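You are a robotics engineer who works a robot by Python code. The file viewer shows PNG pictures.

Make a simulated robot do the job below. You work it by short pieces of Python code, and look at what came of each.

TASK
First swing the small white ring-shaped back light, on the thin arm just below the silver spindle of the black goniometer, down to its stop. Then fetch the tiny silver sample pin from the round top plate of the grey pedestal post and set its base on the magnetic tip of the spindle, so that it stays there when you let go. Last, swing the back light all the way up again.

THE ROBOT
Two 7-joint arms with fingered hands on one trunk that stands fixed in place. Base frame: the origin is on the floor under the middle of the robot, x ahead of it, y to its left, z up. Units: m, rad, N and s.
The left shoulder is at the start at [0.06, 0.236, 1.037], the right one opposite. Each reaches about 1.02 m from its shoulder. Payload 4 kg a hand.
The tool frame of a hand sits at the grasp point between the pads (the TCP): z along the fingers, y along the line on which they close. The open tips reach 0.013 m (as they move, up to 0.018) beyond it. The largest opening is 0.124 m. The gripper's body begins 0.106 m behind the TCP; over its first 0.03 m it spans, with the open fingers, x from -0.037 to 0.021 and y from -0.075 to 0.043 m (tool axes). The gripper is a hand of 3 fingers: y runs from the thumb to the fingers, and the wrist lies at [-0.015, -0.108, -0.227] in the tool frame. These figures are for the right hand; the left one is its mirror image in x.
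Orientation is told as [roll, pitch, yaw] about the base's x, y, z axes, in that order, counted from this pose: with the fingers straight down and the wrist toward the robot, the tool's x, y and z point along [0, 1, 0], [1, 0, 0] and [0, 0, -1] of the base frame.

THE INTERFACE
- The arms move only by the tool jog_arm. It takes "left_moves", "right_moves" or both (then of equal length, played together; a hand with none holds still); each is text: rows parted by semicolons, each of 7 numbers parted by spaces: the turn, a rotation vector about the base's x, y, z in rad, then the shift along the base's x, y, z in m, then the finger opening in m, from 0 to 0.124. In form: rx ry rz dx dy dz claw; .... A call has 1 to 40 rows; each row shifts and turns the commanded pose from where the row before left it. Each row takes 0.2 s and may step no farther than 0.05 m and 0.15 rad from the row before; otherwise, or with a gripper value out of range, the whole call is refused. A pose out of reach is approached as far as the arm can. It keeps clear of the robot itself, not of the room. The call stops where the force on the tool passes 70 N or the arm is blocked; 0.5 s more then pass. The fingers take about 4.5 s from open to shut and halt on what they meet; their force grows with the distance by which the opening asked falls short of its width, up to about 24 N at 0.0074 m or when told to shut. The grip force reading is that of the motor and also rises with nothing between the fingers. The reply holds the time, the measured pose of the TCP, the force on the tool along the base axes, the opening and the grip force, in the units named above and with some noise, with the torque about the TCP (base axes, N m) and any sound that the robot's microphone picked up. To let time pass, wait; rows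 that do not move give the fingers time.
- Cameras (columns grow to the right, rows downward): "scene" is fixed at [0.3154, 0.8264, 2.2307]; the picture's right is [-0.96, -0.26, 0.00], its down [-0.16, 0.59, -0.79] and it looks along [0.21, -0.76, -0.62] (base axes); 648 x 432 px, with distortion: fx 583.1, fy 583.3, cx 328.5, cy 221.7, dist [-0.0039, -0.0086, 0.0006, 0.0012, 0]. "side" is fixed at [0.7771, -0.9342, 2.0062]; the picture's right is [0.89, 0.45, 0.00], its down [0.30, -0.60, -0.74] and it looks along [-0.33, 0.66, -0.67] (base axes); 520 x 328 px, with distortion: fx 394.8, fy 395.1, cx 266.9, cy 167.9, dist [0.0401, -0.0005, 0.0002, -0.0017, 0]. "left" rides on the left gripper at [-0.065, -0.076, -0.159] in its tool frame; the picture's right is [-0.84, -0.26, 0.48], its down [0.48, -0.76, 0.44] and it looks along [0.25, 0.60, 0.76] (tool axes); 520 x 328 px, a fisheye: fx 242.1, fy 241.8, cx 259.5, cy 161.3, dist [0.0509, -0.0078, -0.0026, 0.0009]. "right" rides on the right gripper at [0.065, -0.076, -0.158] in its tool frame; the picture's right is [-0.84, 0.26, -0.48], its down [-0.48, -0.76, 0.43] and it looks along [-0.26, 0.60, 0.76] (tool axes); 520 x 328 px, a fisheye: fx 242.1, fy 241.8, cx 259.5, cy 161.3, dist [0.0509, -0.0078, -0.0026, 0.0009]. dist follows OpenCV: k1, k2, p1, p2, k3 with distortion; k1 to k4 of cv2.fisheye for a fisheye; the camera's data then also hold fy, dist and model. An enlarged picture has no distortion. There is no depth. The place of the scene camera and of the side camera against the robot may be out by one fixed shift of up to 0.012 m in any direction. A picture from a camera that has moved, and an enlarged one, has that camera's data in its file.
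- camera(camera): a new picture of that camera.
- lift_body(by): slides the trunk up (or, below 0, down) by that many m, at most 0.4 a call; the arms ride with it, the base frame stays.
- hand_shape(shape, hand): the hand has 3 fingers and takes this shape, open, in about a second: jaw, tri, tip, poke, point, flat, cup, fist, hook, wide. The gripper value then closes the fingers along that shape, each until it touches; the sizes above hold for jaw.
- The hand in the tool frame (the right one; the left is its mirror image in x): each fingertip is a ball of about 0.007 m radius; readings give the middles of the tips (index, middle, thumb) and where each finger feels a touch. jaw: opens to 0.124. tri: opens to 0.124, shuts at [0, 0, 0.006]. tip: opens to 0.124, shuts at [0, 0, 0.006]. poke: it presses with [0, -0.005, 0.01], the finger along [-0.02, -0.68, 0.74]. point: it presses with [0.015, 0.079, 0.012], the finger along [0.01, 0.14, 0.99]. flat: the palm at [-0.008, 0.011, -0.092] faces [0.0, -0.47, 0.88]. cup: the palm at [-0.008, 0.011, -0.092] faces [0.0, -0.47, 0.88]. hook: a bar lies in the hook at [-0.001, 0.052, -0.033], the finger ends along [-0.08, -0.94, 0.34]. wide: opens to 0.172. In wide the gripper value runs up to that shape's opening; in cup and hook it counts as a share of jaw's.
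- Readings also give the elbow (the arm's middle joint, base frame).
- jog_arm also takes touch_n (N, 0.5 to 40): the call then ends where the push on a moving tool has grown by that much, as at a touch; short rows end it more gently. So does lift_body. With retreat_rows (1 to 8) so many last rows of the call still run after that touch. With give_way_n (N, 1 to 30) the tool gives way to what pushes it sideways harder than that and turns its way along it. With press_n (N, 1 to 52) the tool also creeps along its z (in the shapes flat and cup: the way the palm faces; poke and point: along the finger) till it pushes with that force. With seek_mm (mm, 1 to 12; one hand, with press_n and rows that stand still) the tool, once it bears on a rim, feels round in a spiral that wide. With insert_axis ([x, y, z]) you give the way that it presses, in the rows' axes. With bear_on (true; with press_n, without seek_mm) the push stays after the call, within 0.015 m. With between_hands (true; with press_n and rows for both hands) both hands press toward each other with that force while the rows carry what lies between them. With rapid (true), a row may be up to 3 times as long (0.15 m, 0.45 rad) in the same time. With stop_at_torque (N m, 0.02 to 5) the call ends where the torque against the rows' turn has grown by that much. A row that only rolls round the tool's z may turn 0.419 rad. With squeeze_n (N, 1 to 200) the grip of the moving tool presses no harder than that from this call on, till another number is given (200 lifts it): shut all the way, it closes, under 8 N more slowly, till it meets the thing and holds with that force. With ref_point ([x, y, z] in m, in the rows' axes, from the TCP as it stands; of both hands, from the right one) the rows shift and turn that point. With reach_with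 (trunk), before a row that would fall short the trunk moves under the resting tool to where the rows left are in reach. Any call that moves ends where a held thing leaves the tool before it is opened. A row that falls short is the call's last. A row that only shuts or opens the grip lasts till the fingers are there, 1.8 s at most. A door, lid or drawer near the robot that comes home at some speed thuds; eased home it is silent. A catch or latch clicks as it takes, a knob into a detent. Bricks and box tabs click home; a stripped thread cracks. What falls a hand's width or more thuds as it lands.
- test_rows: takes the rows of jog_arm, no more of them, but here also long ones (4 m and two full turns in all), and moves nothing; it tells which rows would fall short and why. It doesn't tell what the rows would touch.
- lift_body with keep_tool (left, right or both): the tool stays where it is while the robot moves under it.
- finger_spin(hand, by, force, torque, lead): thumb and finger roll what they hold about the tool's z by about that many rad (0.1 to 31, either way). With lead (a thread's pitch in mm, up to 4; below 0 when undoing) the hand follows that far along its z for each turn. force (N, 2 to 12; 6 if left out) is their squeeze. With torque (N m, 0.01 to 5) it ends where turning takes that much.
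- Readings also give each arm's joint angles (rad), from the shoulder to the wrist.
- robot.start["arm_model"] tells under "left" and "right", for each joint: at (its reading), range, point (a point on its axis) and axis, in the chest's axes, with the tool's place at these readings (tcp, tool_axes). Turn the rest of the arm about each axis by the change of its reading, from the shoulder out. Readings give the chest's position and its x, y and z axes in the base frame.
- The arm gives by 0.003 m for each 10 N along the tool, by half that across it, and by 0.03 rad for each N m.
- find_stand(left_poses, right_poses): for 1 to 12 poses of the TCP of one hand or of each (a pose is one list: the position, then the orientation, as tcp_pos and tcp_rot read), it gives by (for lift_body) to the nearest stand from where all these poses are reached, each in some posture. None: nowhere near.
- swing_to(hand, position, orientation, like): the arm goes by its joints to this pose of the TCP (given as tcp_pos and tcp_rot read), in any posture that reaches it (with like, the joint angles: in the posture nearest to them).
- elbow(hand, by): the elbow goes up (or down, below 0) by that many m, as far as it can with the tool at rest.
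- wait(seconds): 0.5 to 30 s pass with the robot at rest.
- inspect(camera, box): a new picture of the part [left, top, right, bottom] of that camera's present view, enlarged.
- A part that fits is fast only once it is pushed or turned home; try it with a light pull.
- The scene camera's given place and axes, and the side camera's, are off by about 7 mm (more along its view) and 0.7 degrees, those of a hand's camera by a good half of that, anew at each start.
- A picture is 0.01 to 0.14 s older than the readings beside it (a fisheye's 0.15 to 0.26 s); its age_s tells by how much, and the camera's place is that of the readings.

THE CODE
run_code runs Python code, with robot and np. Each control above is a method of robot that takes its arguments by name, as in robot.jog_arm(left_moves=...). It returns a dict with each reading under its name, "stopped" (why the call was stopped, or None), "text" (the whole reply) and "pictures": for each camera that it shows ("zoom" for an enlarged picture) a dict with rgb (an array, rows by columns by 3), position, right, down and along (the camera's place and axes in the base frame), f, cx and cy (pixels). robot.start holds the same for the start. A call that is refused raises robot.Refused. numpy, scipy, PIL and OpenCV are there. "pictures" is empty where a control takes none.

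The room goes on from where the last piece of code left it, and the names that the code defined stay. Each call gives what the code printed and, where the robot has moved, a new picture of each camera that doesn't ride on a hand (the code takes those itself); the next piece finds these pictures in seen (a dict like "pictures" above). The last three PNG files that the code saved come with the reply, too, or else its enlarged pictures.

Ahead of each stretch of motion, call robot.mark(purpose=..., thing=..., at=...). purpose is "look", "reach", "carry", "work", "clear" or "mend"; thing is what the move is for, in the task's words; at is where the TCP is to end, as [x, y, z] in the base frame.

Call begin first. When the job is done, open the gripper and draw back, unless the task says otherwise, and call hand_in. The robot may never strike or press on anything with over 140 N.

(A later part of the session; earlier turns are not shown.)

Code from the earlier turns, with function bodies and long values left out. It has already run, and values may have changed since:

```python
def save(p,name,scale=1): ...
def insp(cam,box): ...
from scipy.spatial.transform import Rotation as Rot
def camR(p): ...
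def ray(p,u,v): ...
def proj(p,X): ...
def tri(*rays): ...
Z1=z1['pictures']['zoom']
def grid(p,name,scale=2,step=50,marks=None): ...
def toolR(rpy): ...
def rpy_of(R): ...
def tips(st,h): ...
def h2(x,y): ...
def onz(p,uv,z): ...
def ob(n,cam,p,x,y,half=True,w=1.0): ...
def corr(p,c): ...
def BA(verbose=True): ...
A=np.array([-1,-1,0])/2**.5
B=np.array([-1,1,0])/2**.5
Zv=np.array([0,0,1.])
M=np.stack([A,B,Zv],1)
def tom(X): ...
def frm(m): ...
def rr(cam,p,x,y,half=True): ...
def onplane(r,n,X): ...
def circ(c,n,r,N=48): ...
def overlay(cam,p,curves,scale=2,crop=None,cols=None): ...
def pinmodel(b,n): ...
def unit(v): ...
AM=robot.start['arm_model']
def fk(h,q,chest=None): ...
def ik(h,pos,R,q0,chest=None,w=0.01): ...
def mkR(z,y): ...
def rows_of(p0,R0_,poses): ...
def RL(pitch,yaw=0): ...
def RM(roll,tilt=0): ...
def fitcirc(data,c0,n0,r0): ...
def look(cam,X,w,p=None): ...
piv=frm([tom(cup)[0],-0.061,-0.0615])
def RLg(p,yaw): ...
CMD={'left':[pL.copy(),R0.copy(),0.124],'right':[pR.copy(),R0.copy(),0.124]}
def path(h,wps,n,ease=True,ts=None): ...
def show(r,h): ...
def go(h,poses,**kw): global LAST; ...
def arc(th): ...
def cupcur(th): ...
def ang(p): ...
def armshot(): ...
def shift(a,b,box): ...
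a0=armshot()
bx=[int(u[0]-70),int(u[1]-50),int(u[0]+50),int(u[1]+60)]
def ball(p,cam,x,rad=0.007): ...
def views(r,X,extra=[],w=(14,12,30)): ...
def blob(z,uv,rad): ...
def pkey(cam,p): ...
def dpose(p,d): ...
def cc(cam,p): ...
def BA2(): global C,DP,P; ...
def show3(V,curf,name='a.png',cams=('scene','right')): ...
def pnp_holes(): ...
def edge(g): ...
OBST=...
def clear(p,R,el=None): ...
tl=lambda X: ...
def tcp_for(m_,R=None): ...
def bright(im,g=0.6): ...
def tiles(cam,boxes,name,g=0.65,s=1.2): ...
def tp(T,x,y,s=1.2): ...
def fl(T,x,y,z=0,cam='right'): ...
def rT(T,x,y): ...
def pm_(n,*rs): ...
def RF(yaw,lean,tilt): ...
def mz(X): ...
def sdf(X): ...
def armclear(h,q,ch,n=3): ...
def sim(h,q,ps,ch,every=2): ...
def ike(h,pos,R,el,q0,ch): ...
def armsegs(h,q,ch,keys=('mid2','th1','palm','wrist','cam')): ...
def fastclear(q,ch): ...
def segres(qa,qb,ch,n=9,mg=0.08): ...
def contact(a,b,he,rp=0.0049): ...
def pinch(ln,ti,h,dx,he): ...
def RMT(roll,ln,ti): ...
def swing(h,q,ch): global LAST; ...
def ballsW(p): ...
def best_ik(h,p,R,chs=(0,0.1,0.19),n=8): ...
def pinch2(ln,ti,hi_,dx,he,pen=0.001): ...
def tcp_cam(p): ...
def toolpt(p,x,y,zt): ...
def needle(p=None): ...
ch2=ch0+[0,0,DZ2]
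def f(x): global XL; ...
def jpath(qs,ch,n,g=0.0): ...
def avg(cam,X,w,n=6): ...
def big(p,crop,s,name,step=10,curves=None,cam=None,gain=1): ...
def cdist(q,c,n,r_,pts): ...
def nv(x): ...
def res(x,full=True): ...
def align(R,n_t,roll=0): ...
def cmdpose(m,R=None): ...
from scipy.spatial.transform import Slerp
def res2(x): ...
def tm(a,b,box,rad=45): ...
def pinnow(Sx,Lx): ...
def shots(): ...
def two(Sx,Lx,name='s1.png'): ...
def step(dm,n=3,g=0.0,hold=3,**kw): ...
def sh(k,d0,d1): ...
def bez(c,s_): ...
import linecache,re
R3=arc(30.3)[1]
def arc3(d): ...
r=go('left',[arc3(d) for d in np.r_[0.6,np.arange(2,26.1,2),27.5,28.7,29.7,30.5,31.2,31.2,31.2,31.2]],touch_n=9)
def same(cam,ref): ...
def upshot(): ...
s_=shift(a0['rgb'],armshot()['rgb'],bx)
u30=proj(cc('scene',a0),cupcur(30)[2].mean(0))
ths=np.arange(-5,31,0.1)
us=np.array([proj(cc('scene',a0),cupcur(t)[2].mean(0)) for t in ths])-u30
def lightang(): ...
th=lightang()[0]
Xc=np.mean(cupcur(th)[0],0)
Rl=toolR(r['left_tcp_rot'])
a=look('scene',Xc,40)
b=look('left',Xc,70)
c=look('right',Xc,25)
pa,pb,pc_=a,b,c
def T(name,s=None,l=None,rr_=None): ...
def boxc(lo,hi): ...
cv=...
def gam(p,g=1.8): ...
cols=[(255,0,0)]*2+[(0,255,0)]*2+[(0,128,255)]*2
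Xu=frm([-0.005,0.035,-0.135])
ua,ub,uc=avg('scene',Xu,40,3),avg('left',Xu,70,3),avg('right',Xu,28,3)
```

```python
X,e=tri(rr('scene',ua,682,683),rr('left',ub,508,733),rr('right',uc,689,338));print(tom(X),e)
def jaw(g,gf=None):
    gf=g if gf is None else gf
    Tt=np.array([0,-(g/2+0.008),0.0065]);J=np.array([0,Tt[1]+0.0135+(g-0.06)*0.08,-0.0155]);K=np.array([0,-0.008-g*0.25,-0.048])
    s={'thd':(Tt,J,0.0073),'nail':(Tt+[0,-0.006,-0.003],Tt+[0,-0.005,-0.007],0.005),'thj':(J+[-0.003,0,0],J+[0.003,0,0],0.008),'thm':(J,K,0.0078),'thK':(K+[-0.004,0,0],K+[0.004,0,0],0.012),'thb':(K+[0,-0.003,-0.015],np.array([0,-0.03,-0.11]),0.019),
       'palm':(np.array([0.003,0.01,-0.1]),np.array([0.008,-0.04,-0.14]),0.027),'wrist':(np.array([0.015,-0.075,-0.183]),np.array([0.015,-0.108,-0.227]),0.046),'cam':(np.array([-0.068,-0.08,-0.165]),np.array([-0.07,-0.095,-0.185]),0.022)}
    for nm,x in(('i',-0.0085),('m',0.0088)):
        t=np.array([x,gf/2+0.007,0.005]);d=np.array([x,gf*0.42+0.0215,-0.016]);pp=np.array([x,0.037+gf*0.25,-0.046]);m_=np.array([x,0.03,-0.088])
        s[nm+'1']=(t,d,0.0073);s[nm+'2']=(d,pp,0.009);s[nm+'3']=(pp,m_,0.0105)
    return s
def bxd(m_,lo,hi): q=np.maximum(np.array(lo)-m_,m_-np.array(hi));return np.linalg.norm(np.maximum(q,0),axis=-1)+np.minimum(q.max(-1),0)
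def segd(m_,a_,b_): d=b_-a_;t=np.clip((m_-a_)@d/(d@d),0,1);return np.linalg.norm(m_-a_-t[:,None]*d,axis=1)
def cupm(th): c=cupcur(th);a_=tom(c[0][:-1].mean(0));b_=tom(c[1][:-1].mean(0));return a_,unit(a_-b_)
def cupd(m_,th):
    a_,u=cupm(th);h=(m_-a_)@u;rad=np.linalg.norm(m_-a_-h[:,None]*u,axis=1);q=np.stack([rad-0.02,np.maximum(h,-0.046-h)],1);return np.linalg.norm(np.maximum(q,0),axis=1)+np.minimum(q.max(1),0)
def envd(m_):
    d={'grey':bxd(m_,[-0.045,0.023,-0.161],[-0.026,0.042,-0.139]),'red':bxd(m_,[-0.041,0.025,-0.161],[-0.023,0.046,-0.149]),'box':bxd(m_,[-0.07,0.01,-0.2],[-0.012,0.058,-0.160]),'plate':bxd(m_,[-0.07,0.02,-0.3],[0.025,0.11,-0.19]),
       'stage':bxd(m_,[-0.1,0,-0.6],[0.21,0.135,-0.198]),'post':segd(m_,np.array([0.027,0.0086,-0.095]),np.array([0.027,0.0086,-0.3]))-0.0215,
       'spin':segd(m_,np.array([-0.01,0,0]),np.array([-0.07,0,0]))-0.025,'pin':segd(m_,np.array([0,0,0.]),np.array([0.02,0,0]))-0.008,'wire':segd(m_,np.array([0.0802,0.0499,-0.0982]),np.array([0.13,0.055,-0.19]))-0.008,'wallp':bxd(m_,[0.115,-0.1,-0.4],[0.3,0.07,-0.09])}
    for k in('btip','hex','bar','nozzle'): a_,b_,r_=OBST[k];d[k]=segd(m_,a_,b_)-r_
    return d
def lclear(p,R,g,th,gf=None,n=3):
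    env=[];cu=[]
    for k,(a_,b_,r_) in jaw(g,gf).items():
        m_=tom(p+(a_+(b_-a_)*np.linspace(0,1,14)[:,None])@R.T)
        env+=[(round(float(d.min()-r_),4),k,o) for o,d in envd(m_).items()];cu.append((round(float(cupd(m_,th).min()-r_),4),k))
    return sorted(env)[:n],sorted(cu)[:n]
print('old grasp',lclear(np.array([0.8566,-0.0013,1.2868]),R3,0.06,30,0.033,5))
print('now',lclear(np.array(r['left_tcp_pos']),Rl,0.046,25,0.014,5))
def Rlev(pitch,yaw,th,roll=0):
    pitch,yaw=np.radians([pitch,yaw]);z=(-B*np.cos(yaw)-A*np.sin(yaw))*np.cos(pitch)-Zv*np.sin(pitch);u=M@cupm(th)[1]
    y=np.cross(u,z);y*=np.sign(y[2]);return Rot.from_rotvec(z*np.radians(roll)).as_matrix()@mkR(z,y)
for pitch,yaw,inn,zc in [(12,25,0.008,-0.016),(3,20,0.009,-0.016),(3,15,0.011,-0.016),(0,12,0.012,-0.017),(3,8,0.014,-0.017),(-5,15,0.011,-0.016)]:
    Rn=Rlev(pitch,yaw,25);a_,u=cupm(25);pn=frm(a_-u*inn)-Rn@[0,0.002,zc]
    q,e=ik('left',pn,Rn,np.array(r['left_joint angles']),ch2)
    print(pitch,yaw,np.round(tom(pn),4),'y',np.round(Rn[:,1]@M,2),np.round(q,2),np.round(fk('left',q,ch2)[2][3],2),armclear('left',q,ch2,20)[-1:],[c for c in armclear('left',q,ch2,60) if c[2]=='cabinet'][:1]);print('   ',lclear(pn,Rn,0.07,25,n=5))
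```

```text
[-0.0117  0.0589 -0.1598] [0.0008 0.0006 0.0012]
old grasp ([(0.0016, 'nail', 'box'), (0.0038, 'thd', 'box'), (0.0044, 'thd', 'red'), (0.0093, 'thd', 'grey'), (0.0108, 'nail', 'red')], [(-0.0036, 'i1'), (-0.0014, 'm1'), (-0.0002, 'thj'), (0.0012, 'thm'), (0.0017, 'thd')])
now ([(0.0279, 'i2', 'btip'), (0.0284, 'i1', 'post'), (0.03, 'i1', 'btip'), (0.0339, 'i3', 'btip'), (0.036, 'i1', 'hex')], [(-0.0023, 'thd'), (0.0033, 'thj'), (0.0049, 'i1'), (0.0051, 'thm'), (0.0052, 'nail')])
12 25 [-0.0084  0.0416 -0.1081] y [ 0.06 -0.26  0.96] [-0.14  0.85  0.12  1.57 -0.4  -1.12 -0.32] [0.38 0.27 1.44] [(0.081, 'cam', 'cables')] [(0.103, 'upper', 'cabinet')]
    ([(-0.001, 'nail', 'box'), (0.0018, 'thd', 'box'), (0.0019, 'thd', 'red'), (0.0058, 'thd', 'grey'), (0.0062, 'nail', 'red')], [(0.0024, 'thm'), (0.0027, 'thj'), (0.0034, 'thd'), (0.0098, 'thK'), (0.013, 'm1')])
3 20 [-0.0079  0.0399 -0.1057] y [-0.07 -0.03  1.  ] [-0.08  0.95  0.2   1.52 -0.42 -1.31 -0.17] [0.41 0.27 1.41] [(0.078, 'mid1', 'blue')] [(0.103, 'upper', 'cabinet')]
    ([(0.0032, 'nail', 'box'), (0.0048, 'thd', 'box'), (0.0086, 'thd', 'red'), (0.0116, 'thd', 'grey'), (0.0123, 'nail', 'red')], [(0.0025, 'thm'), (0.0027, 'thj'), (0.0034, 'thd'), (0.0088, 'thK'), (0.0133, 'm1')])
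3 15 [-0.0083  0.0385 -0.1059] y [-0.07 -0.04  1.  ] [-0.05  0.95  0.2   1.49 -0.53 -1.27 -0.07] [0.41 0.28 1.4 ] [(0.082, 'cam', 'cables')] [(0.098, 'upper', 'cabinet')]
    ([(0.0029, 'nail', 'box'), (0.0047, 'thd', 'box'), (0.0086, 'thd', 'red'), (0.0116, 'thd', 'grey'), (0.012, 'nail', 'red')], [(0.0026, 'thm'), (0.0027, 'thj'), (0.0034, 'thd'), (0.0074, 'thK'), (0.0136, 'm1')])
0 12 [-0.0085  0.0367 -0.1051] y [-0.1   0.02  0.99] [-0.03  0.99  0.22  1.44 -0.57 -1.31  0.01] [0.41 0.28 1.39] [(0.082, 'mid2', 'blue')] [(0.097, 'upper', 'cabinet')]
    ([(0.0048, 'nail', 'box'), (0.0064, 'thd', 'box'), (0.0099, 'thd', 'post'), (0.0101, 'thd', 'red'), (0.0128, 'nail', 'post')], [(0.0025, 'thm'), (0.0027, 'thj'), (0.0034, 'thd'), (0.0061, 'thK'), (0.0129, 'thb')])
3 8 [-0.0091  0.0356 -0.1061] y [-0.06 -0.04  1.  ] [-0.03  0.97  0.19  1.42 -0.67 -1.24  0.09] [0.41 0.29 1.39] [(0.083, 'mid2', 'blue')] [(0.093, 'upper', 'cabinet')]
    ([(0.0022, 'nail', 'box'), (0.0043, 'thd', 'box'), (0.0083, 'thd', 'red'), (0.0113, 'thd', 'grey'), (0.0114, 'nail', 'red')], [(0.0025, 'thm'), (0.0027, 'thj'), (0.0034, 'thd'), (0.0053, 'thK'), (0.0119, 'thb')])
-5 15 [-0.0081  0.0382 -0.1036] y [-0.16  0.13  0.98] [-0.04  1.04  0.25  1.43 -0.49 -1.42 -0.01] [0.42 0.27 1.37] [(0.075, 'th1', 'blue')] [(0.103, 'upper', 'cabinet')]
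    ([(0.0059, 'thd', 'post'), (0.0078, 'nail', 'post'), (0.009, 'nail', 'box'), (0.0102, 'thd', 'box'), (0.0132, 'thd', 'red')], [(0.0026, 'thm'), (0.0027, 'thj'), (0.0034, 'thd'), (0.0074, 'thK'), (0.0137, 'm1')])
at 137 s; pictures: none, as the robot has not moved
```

```python
Rn=Rlev(-2,14,25);a_,u=cupm(25);pn=frm(a_-u*0.0115)-Rn@[0,0.002,-0.016]
pA,RA,_=CMD['left'];sl=Slerp([0,1],Rot.from_matrix([RA,Rn]))
pre=pn+B*0.022
c3=np.array([pA,pA+B*0.014-Zv*0.006,pre+B*0.016,pre])
N=13;psA=[]
for i in range(1,N+1):
    s_=0.5-0.5*np.cos(np.pi*i/N);psA.append((bez(c3,s_),sl(min(1,s_*1.1)).as_matrix(),0.07))
worst=1
for i,(p,R,g) in enumerate(psA):
    g_=min(0.07,0.0325+0.005*i);e_,c_=lclear(p,R,max(g_,0.046),25,g_,2);print(i,np.round(tom(p),4),e_,c_)
    worst=min(worst,e_[0][0],c_[0][0]+0.003)
print(lclear(pn,Rn,0.07,25))
if worst>0:
    robot.mark(purpose='mend',thing='back light',at=pn.tolist())
    r=go('left',psA+[psA[-1]])
    print(lightang())
    def three(X,cur=None):
        global ua,ub,uc
        ua,ub,uc=avg('scene',X,44,2),avg('left',X,80,2),avg('right',X,30,2)
        for cam,p,nm in(('scene',ua,'s1.png'),('left',ub,'l1.png'),('right',uc,'d1.png')):
            save(overlay(cam,gam(p,1.5),cur(cam,p) if cur else []),nm)
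    def model(cam,p,g=0.07):
        j=jaw(g);pp,RR=CMD['left'][:2]
        return [ball(p,cam,pp+RR@j['thd'][0]),ball(p,cam,pp+RR@j['thd'][1],0.008),ball(p,cam,pp+RR@j['i1'][0]),ball(p,cam,pp+RR@j['m1'][0]),cupcur(25)[0]]
    three(frm([-0.005,0.05,-0.115]),model)
```

```text
0 [-0.0117  0.0642 -0.0785] [(0.0279, 'i2', 'btip'), (0.0289, 'i1', 'post')] [(-0.002, 'thd'), (0.0036, 'thj')]
1 [-0.0117  0.0659 -0.0793] [(0.0291, 'i2', 'btip'), (0.0304, 'i1', 'post')] [(-0.0013, 'thd'), (0.0044, 'thj')]
2 [-0.0116  0.0682 -0.0811] [(0.0307, 'i2', 'btip'), (0.0323, 'i1', 'btip')] [(-0.0003, 'thd'), (0.0053, 'thj')]
3 [-0.0113  0.0705 -0.0837] [(0.0329, 'i2', 'btip'), (0.034, 'i1', 'btip')] [(0.0013, 'thd'), (0.0063, 'thj')]
4 [-0.0109  0.0723 -0.0873] [(0.0337, 'thd', 'grey'), (0.0352, 'thd', 'red')] [(0.0041, 'thd'), (0.0074, 'thj')]
5 [-0.0103  0.0731 -0.0914] [(0.0289, 'thd', 'box'), (0.0294, 'nail', 'box')] [(0.0065, 'thd'), (0.0083, 'thj')]
6 [-0.0097  0.0726 -0.0956] [(0.0214, 'thd', 'box'), (0.0218, 'nail', 'box')] [(0.0086, 'thd'), (0.009, 'thj')]
7 [-0.0092  0.0709 -0.0993] [(0.0141, 'thd', 'box'), (0.0142, 'nail', 'box')] [(0.0095, 'thj'), (0.0102, 'thd')]
8 [-0.0087  0.0683 -0.102 ] [(0.0085, 'nail', 'box'), (0.0092, 'thd', 'box')] [(0.0091, 'thj'), (0.0101, 'thm')]
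9 [-0.0085  0.0653 -0.1036] [(0.0065, 'nail', 'box'), (0.0081, 'thd', 'box')] [(0.0078, 'thj'), (0.0089, 'thm')]
10 [-0.0084  0.0625 -0.1043] [(0.0065, 'nail', 'box'), (0.008, 'thd', 'box')] [(0.0067, 'thj'), (0.0078, 'thm')]
11 [-0.0083  0.0606 -0.1045] [(0.0064, 'nail', 'box'), (0.0078, 'thd', 'box')] [(0.006, 'thj'), (0.0072, 'thm')]
12 [-0.0083  0.0599 -0.1045] [(0.0064, 'nail', 'box'), (0.0078, 'thd', 'box')] [(0.0057, 'thj'), (0.0069, 'thm')]
([(0.0064, 'nail', 'box'), (0.0078, 'thd', 'box'), (0.0086, 'thd', 'post')], [(0.0026, 'thm'), (0.0027, 'thj'), (0.0034, 'thd')])
t 141.4 stopped None
 pos [0.8502 0.0038 1.2943] m [-0.0104  0.061  -0.1037] rot [-1.796, -1.427, 1.253] cmd [0.8495 0.0016 1.2935] [-1.8204 -1.429   1.2769]
  left_contact_force [-0.2, -0.3, -0.2]
  left_moment [-0.02, 0.01, 0.0]
  left_finger_gap 0.0707
  left_grip_force 0.1
  left_shape jaw
  left_fingertips [[-0.0085, 0.0428, 0.005], [0.0089, 0.0412, 0.0049], [-0.0001, -0.0439, 0.0053]]
  left_joint angles [-0.009, 0.96, 0.236, 1.534, -0.527, -1.395, -0.024]
  left_elbow [0.4107, 0.2925, 1.3987]
  left joints allow a turn about the tool's z of [6.283, -5.76]
  trunk travel left (down, up) [-0.57, 0.02]
  chest position [0.003, -0.0004, 1.2074]
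(np.float64(24.999999999999893), (-2, -23, 0.981))
at 141 s; pictures: scene, side, s1.png, l1.png, d1.png
```

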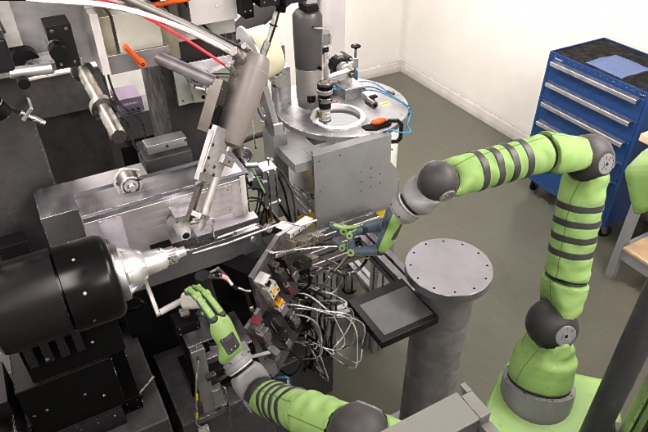

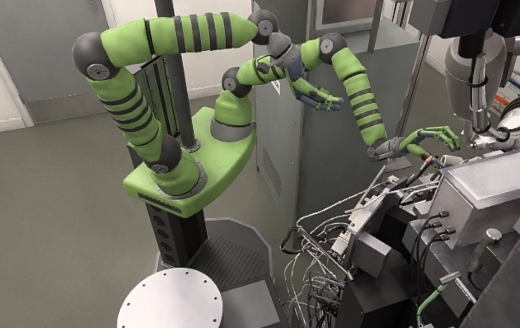

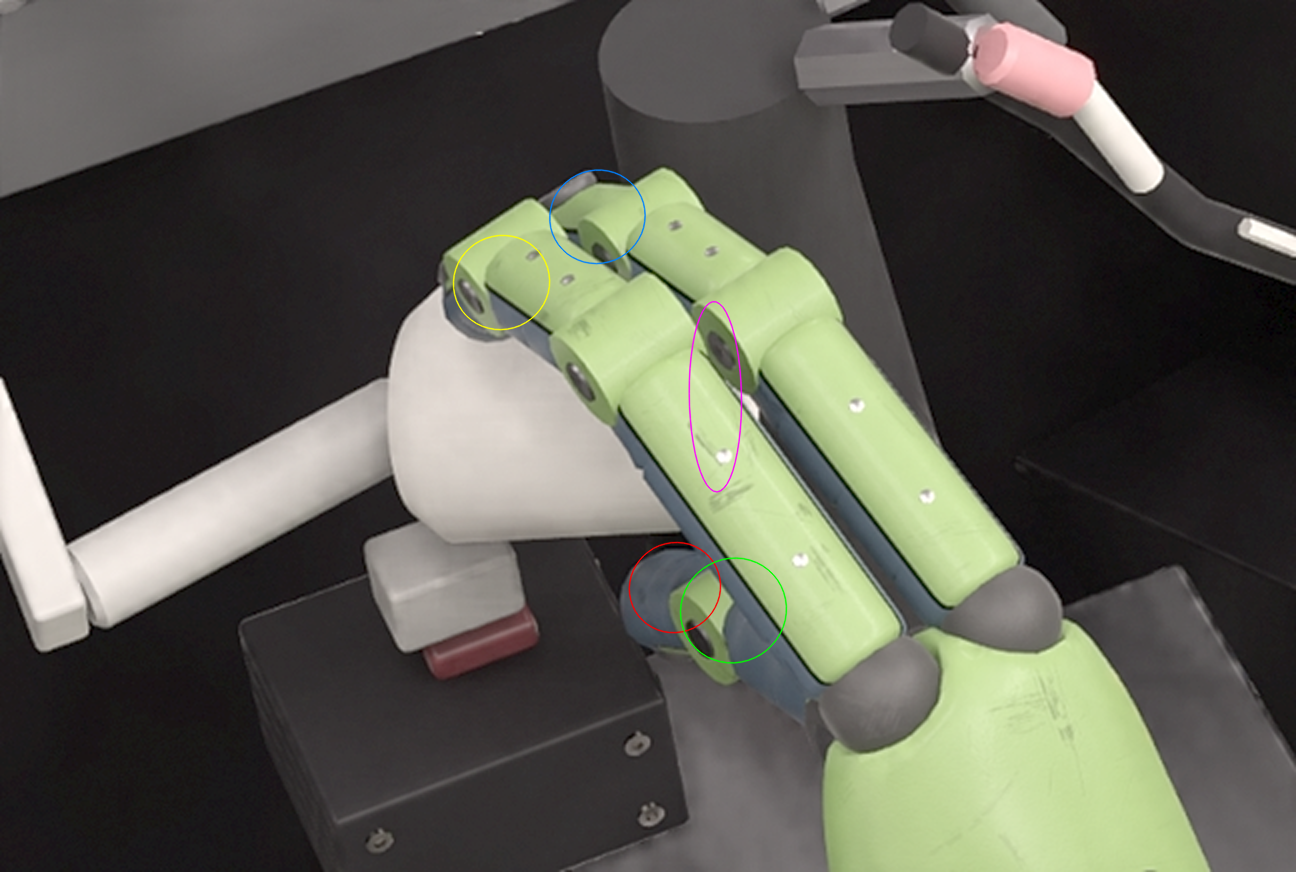

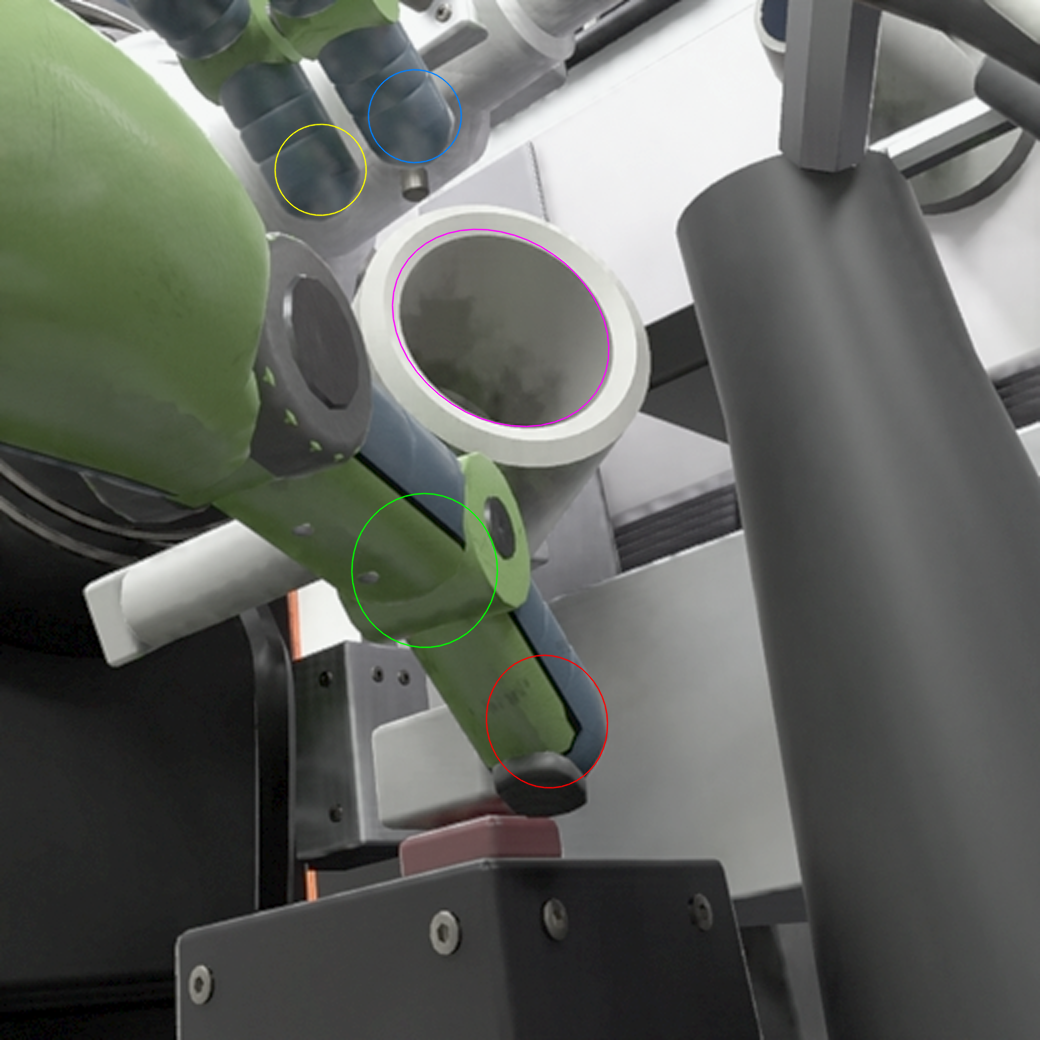

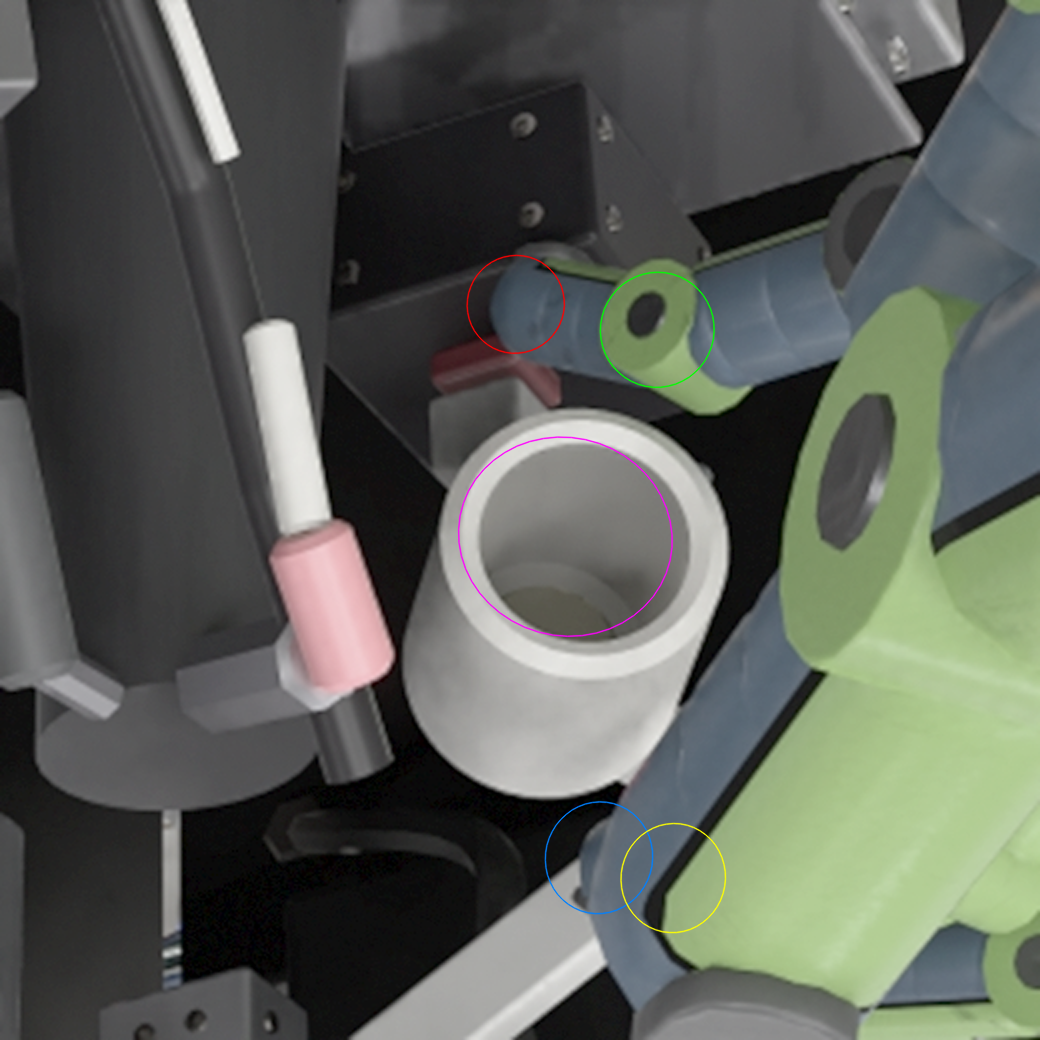

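```python
pn2=pn+A*0.001
def arc4(d):
    Rr=Rot.from_rotvec(-A*np.radians(d)).as_matrix();return (piv+Rr@(pn2-piv),Rr@Rn,0.0)
for d in(0,8,16,25,28): print(d,lclear(*arc4(d)[:2],0.064,25-d,0.035))
print('open at top',lclear(*arc4(26)[:2],0.07,0))
p0=CMD['left'][0].copy()
r=go('left',[(p0+(pn2-p0)*s_,Rn,0.07) for s_ in (0.1,0.35,0.65,0.9,1)],touch_n=4)
if not r['stopped']:
    r=go('left',[(pn2,Rn,0.0)],squeeze_n=8)
print(lightang());three(frm([-0.005,0.05,-0.115]))
```

```text
0 ([(0.0082, 'thd', 'post'), (0.0089, 'nail', 'box'), (0.0108, 'nail', 'post')], [(-0.0029, 'm1'), (0.0003, 'thj'), (0.0003, 'thm')])
8 ([(0.0151, 'thd', 'post'), (0.0163, 'thd', 'grey'), (0.0187, 'nail', 'grey')], [(-0.0029, 'm1'), (0.0003, 'thj'), (0.0003, 'thm')])
16 ([(0.0217, 'thd', 'post'), (0.0252, 'thd', 'grey'), (0.0264, 'nail', 'grey')], [(-0.0029, 'm1'), (0.0003, 'thj'), (0.0003, 'thm')])
25 ([(0.0167, 'i1', 'spin'), (0.0172, 'i2', 'spin'), (0.02, 'm1', 'spin')], [(-0.0029, 'm1'), (0.0003, 'thj'), (0.0003, 'thm')])
28 ([(0.0123, 'i1', 'spin'), (0.0132, 'i2', 'spin'), (0.0156, 'm1', 'spin')], [(-0.0029, 'm1'), (0.0003, 'thj'), (0.0003, 'thm')])
open at top ([(-0.0, 'i1', 'spin'), (0.0036, 'm1', 'spin'), (0.0072, 'i2', 'spin')], [(0.0007, 'thm'), (0.0008, 'thj'), (0.0015, 'thd')])
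t 143.2 stopped None
 pos [ 0.8642 -0.0121  1.2928] m [-0.009   0.0399 -0.1052] rot [-1.795, -1.427, 1.254] cmd [ 0.8644 -0.0147  1.2935] [-1.8204 -1.429   1.2769]
  left_contact_force [-0.3, -0.4, 0.0]
  left_moment [-0.03, -0.02, -0.01]
  left_finger_gap 0.0707
  left_grip_force 0.0
  left_shape jaw
  left_fingertips [[-0.0085, 0.0428, 0.005], [0.0089, 0.0412, 0.0049], [-0.0001, -0.0439, 0.0053]]
  left_touch [None, None, [-0.0048, -0.0182, -0.0238]]
  left_joint angles [-0.031, 1.0, 0.241, 1.464, -0.518, -1.363, -0.028]
  left_elbow [0.4113, 0.2801, 1.3856]
  left joints allow a turn about the tool's z of [6.283, -5.76]
  trunk travel left (down, up) [-0.57, 0.02]
  chest position [0.003, -0.0005, 1.2073]
t 146.6 stopped None
 pos [ 0.8644 -0.0121  1.2927] m [-0.0092  0.0397 -0.1053] rot [-1.833, -1.429, 1.289] cmd [ 0.8644 -0.0147  1.2935] [-1.8204 -1.429   1.2769]
  left_contact_force [0.4, -3.1, 2.0]
  left_mean force [0.2, -0.7, 0.2]
  left_moment [0.04, -0.14, 0.05]
  left_finger_gap 0.0463
  left_grip_force 8.0
  left_shape jaw
  left_fingertips [[-0.0086, 0.0158, 0.0041], [0.0086, 0.0248, 0.0047], [0.0002, -0.0379, 0.0077]]
  left_touch [[-0.0048, 0.013, 0.0022], [0.01, 0.0204, 0.0049], [-0.0041, -0.0174, -0.0223]]
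  left_joint angles [-0.031, 1.004, 0.239, 1.459, -0.522, -1.368, -0.028]
  left_elbow [0.4167, 0.2784, 1.3861]
  left joints allow a turn about the tool's z of [6.283, -5.76]
  trunk travel left (down, up) [-0.57, 0.02]
  chest position [0.0029, -0.0008, 1.2074]
(np.float64(24.999999999999893), (-2, -23, 0.982))
at 147 s; pictures: scene, side, s1.png, l1.png, d1.png
```

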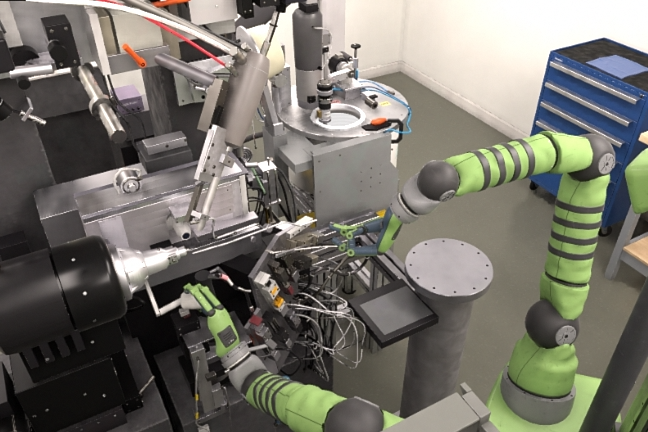

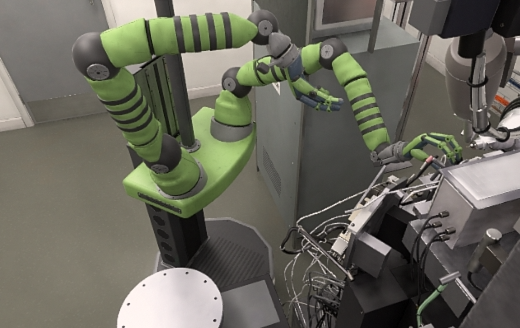

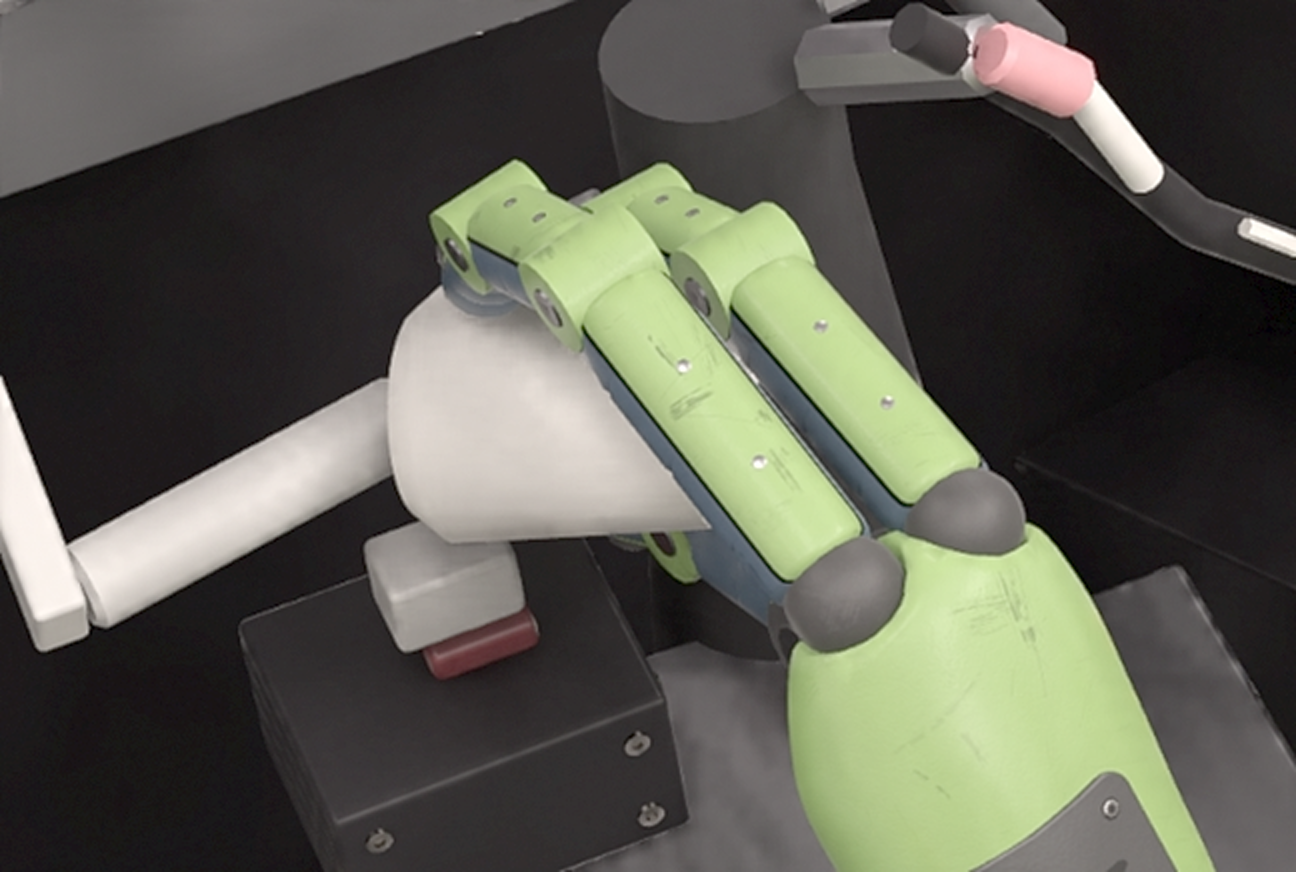

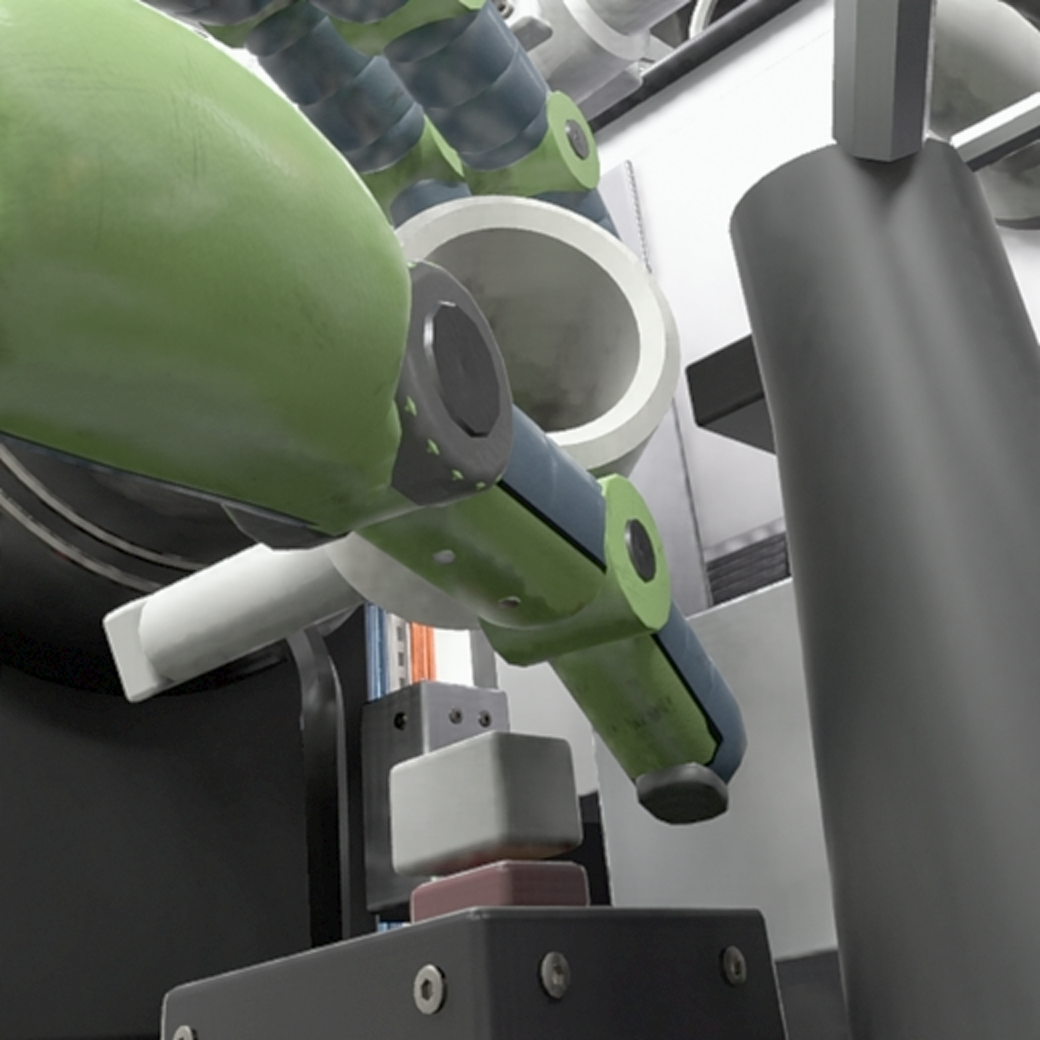

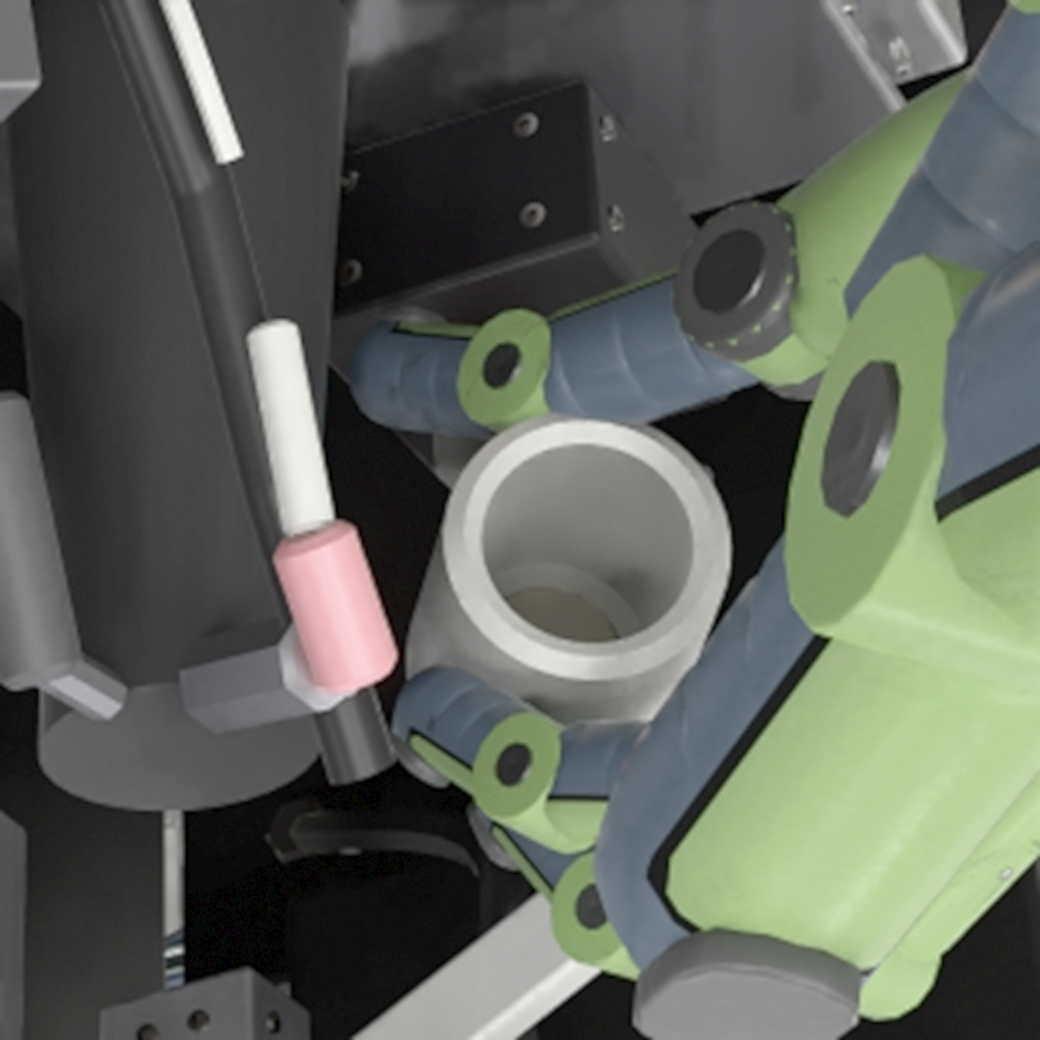

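```python
robot.mark(purpose='work',thing='back light',at=arc4(26.5)[0].tolist())
r=go('left',[arc4(d) for d in np.r_[0.6,np.arange(2,20.1,2),21.7,23.1,24.2,25,25.6,25.6,25.6,25.6]],touch_n=9)
U1=same('scene',Z1)
save(np.hstack([Z1['rgb'],U1['rgb']]),'s1.png')
u1=upshot();save(overlay('scene',u1,cupcur(0)),'d1.png')
print(tm(Z1['rgb'],U1['rgb'],[180,330,260,392],30),tm(Z1['rgb'],U1['rgb'],[60,180,160,290],10))
save(gam(look('right',frm([-0.005,0.04,-0.04]),34),1.4),'l1.png',2)
```

```text
t 150.6 stopped None
 pos [ 0.8573 -0.0073  1.3398] m [-0.0075  0.0481 -0.0582] rot [-0.056, -1.177, -0.466] cmd [ 0.8577 -0.008   1.3403] [-0.0565 -1.1722 -0.4587]
  left_contact_force [-2.4, -3.8, -1.8]
  left_mean force [-1.91, -3.05, -1.71]
  left_moment [-0.01, -0.22, 0.0]
  left_finger_gap 0.0453
  left_grip_force 7.2
  left_shape jaw
  left_fingertips [[-0.0086, 0.0158, 0.0041], [0.0086, 0.0248, 0.0047], [-0.0001, -0.0398, 0.0067]]
  left_touch [[-0.0055, 0.0132, 0.0023], [0.0101, 0.0202, 0.0038], [-0.0033, -0.0169, -0.023]]
  left_joint angles [-0.106, 0.709, 0.188, 1.545, -0.466, -0.768, -0.04]
  left_elbow [0.3451, 0.2946, 1.4792]
  left joints allow a turn about the tool's z of [5.411, -6.283]
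  trunk travel left (down, up) [-0.57, 0.02]
  chest position [0.0027, -0.0008, 1.2073]
(array([-0.1353, -2.1273]), 1.0) (array([-0.2198, -2.366 ]), 0.99)
at 151 s; pictures: scene, side, s1.png, d1.png, l1.png
```

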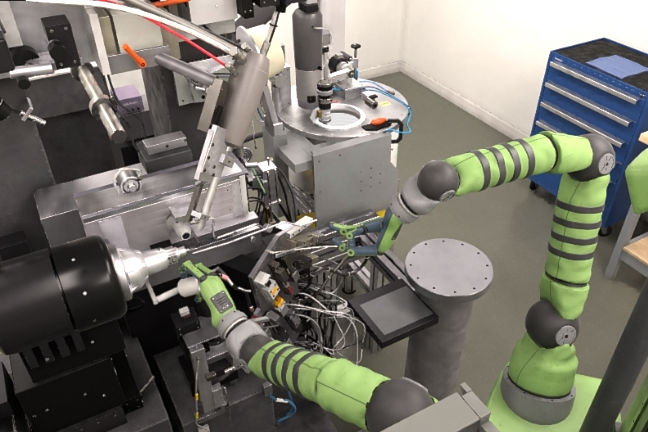

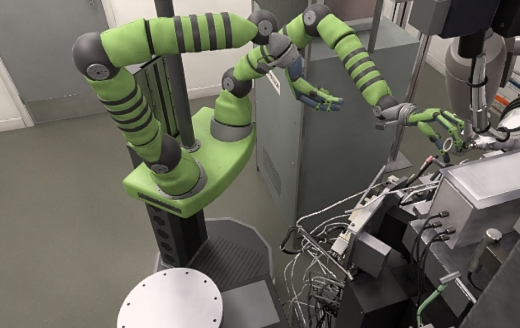

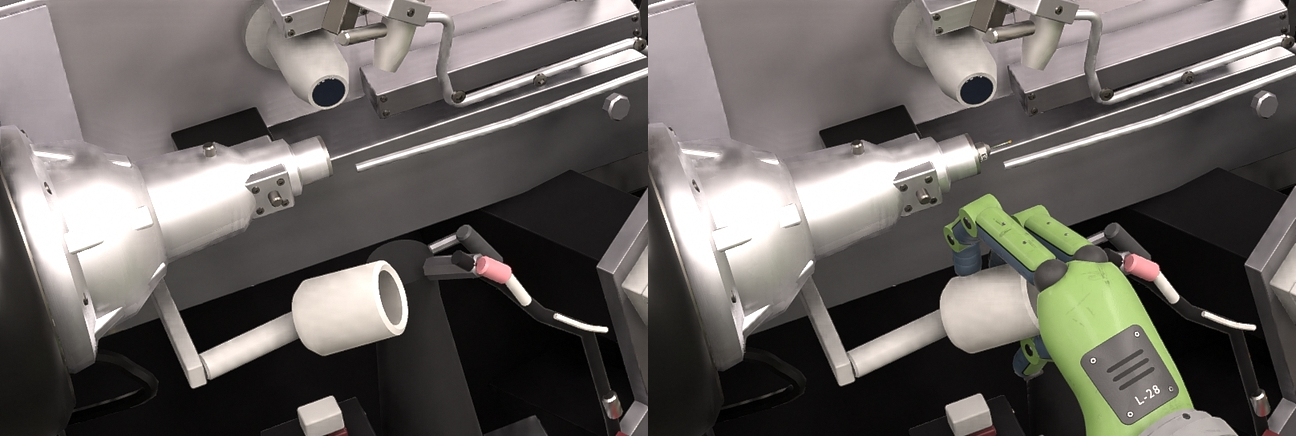

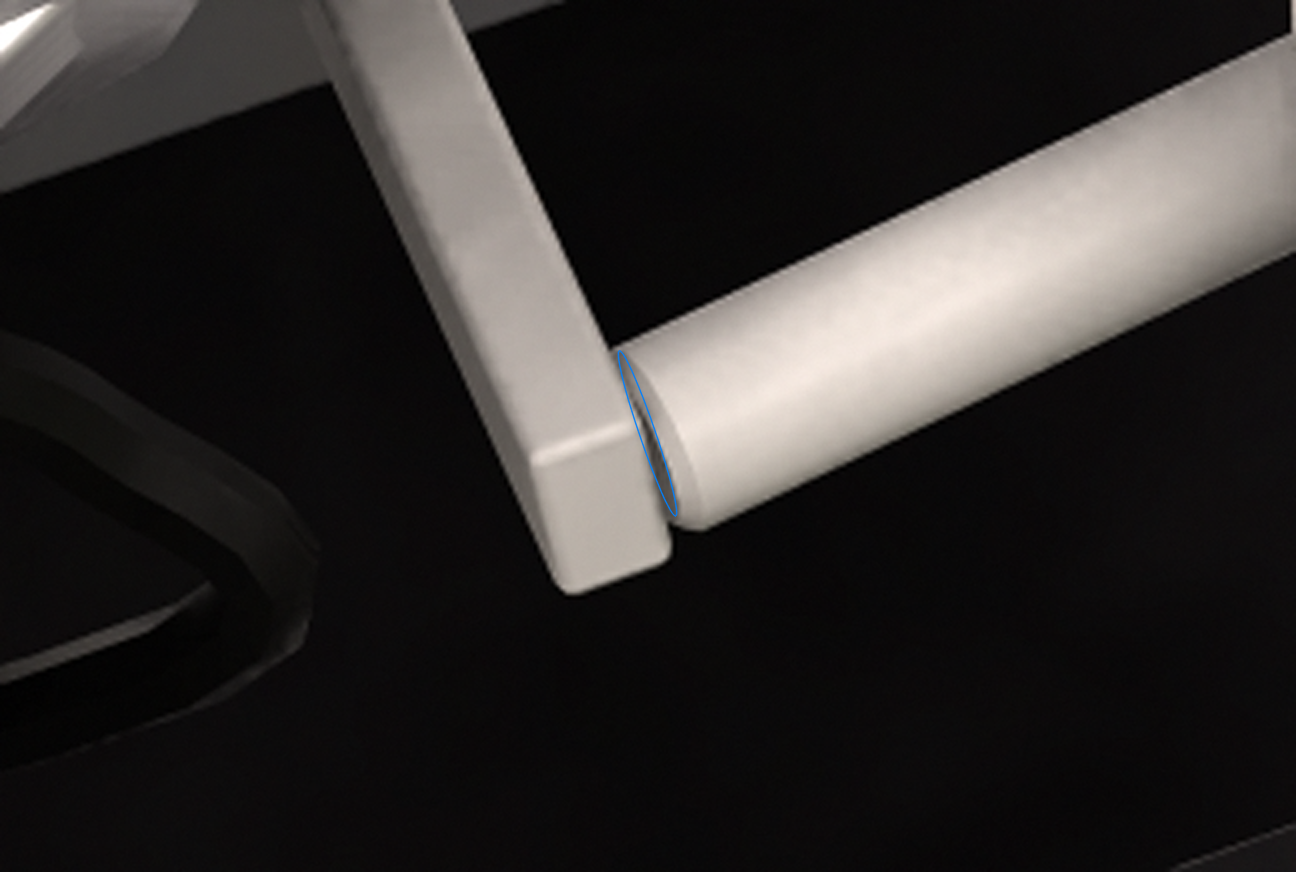

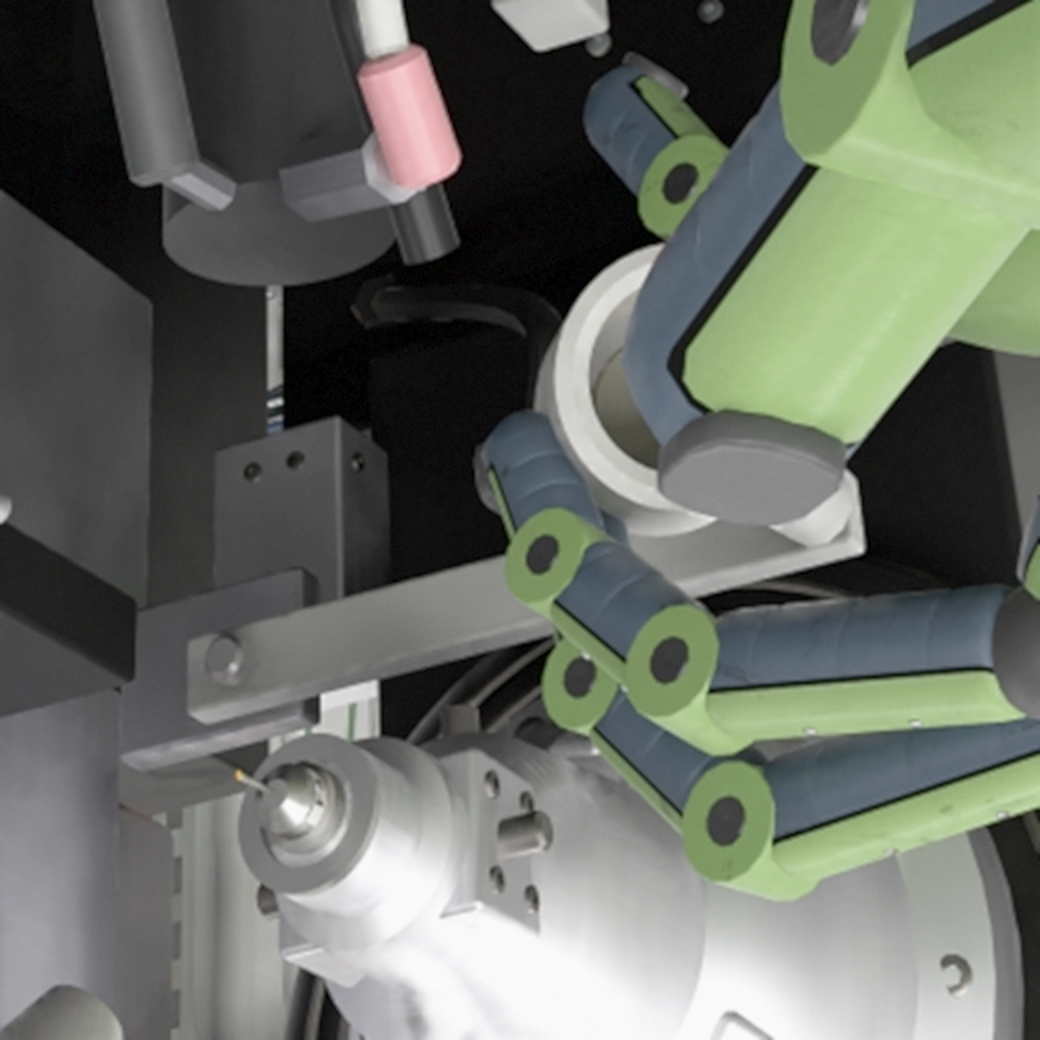

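```python
r=go('left',[(arc4(d)[0]+A*0.0005,arc4(d)[1],0.0) for d in (26.2,26.8,27.4,27.6,27.6,27.6,27.6)],touch_n=7)
u2=upshot();print(tm(u1['rgb'],u2['rgb'],[250,160,400,310],60))
print('px/deg',proj(cc('scene',u1),cupcur(-1)[2].mean(0))-proj(cc('scene',u1),cupcur(0)[2].mean(0)))
save(np.hstack([u1['rgb'],u2['rgb']]),'s1.png')
```

```text
t 152.6 stopped stopped in row 7 (left hand): the force on the tool changed by as much as was asked; the commanded pose now lies on the row's line, as far along as the tool got
 pos [ 0.857  -0.0069  1.3397] m [-0.0076  0.0486 -0.0583] rot [-0.019, -1.154, -0.498] cmd [ 0.8575 -0.0085  1.3441] [-0.0298 -1.139  -0.4832]
  left_contact_force [0.0, -1.2, -5.1]
  left_mean force [-1.26, -1.45, -8.13]
  left_moment [-0.09, -0.21, -0.02]
  left_finger_gap 0.046
  left_grip_force 8.1
  left_shape jaw
  left_fingertips [[-0.0086, 0.0158, 0.0041], [0.0089, 0.024, 0.0045], [0.001, -0.041, 0.0059]]
  left_touch [[-0.0046, 0.012, 0.0017], [0.0106, 0.0191, 0.0041], [-0.0032, -0.0188, -0.0227]]
  left_joint angles [-0.117, 0.698, 0.182, 1.545, -0.461, -0.735, -0.051]
  left_elbow [0.3439, 0.2943, 1.4838]
  left joints allow a turn about the tool's z of [5.411, -6.283]
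  trunk travel left (down, up) [-0.57, 0.02]
  chest position [0.0032, -0.0005, 1.2074]
  stopped in row 7 (left hand) the force on the tool changed by as much as was asked; the commanded pose now lies on the row's line, as far along as the tool got
(array([0.0078, 0.0142]), 1.0)
px/deg [ -2.6519 -10.548 ]
at 153 s; pictures: scene, side, s1.png
```

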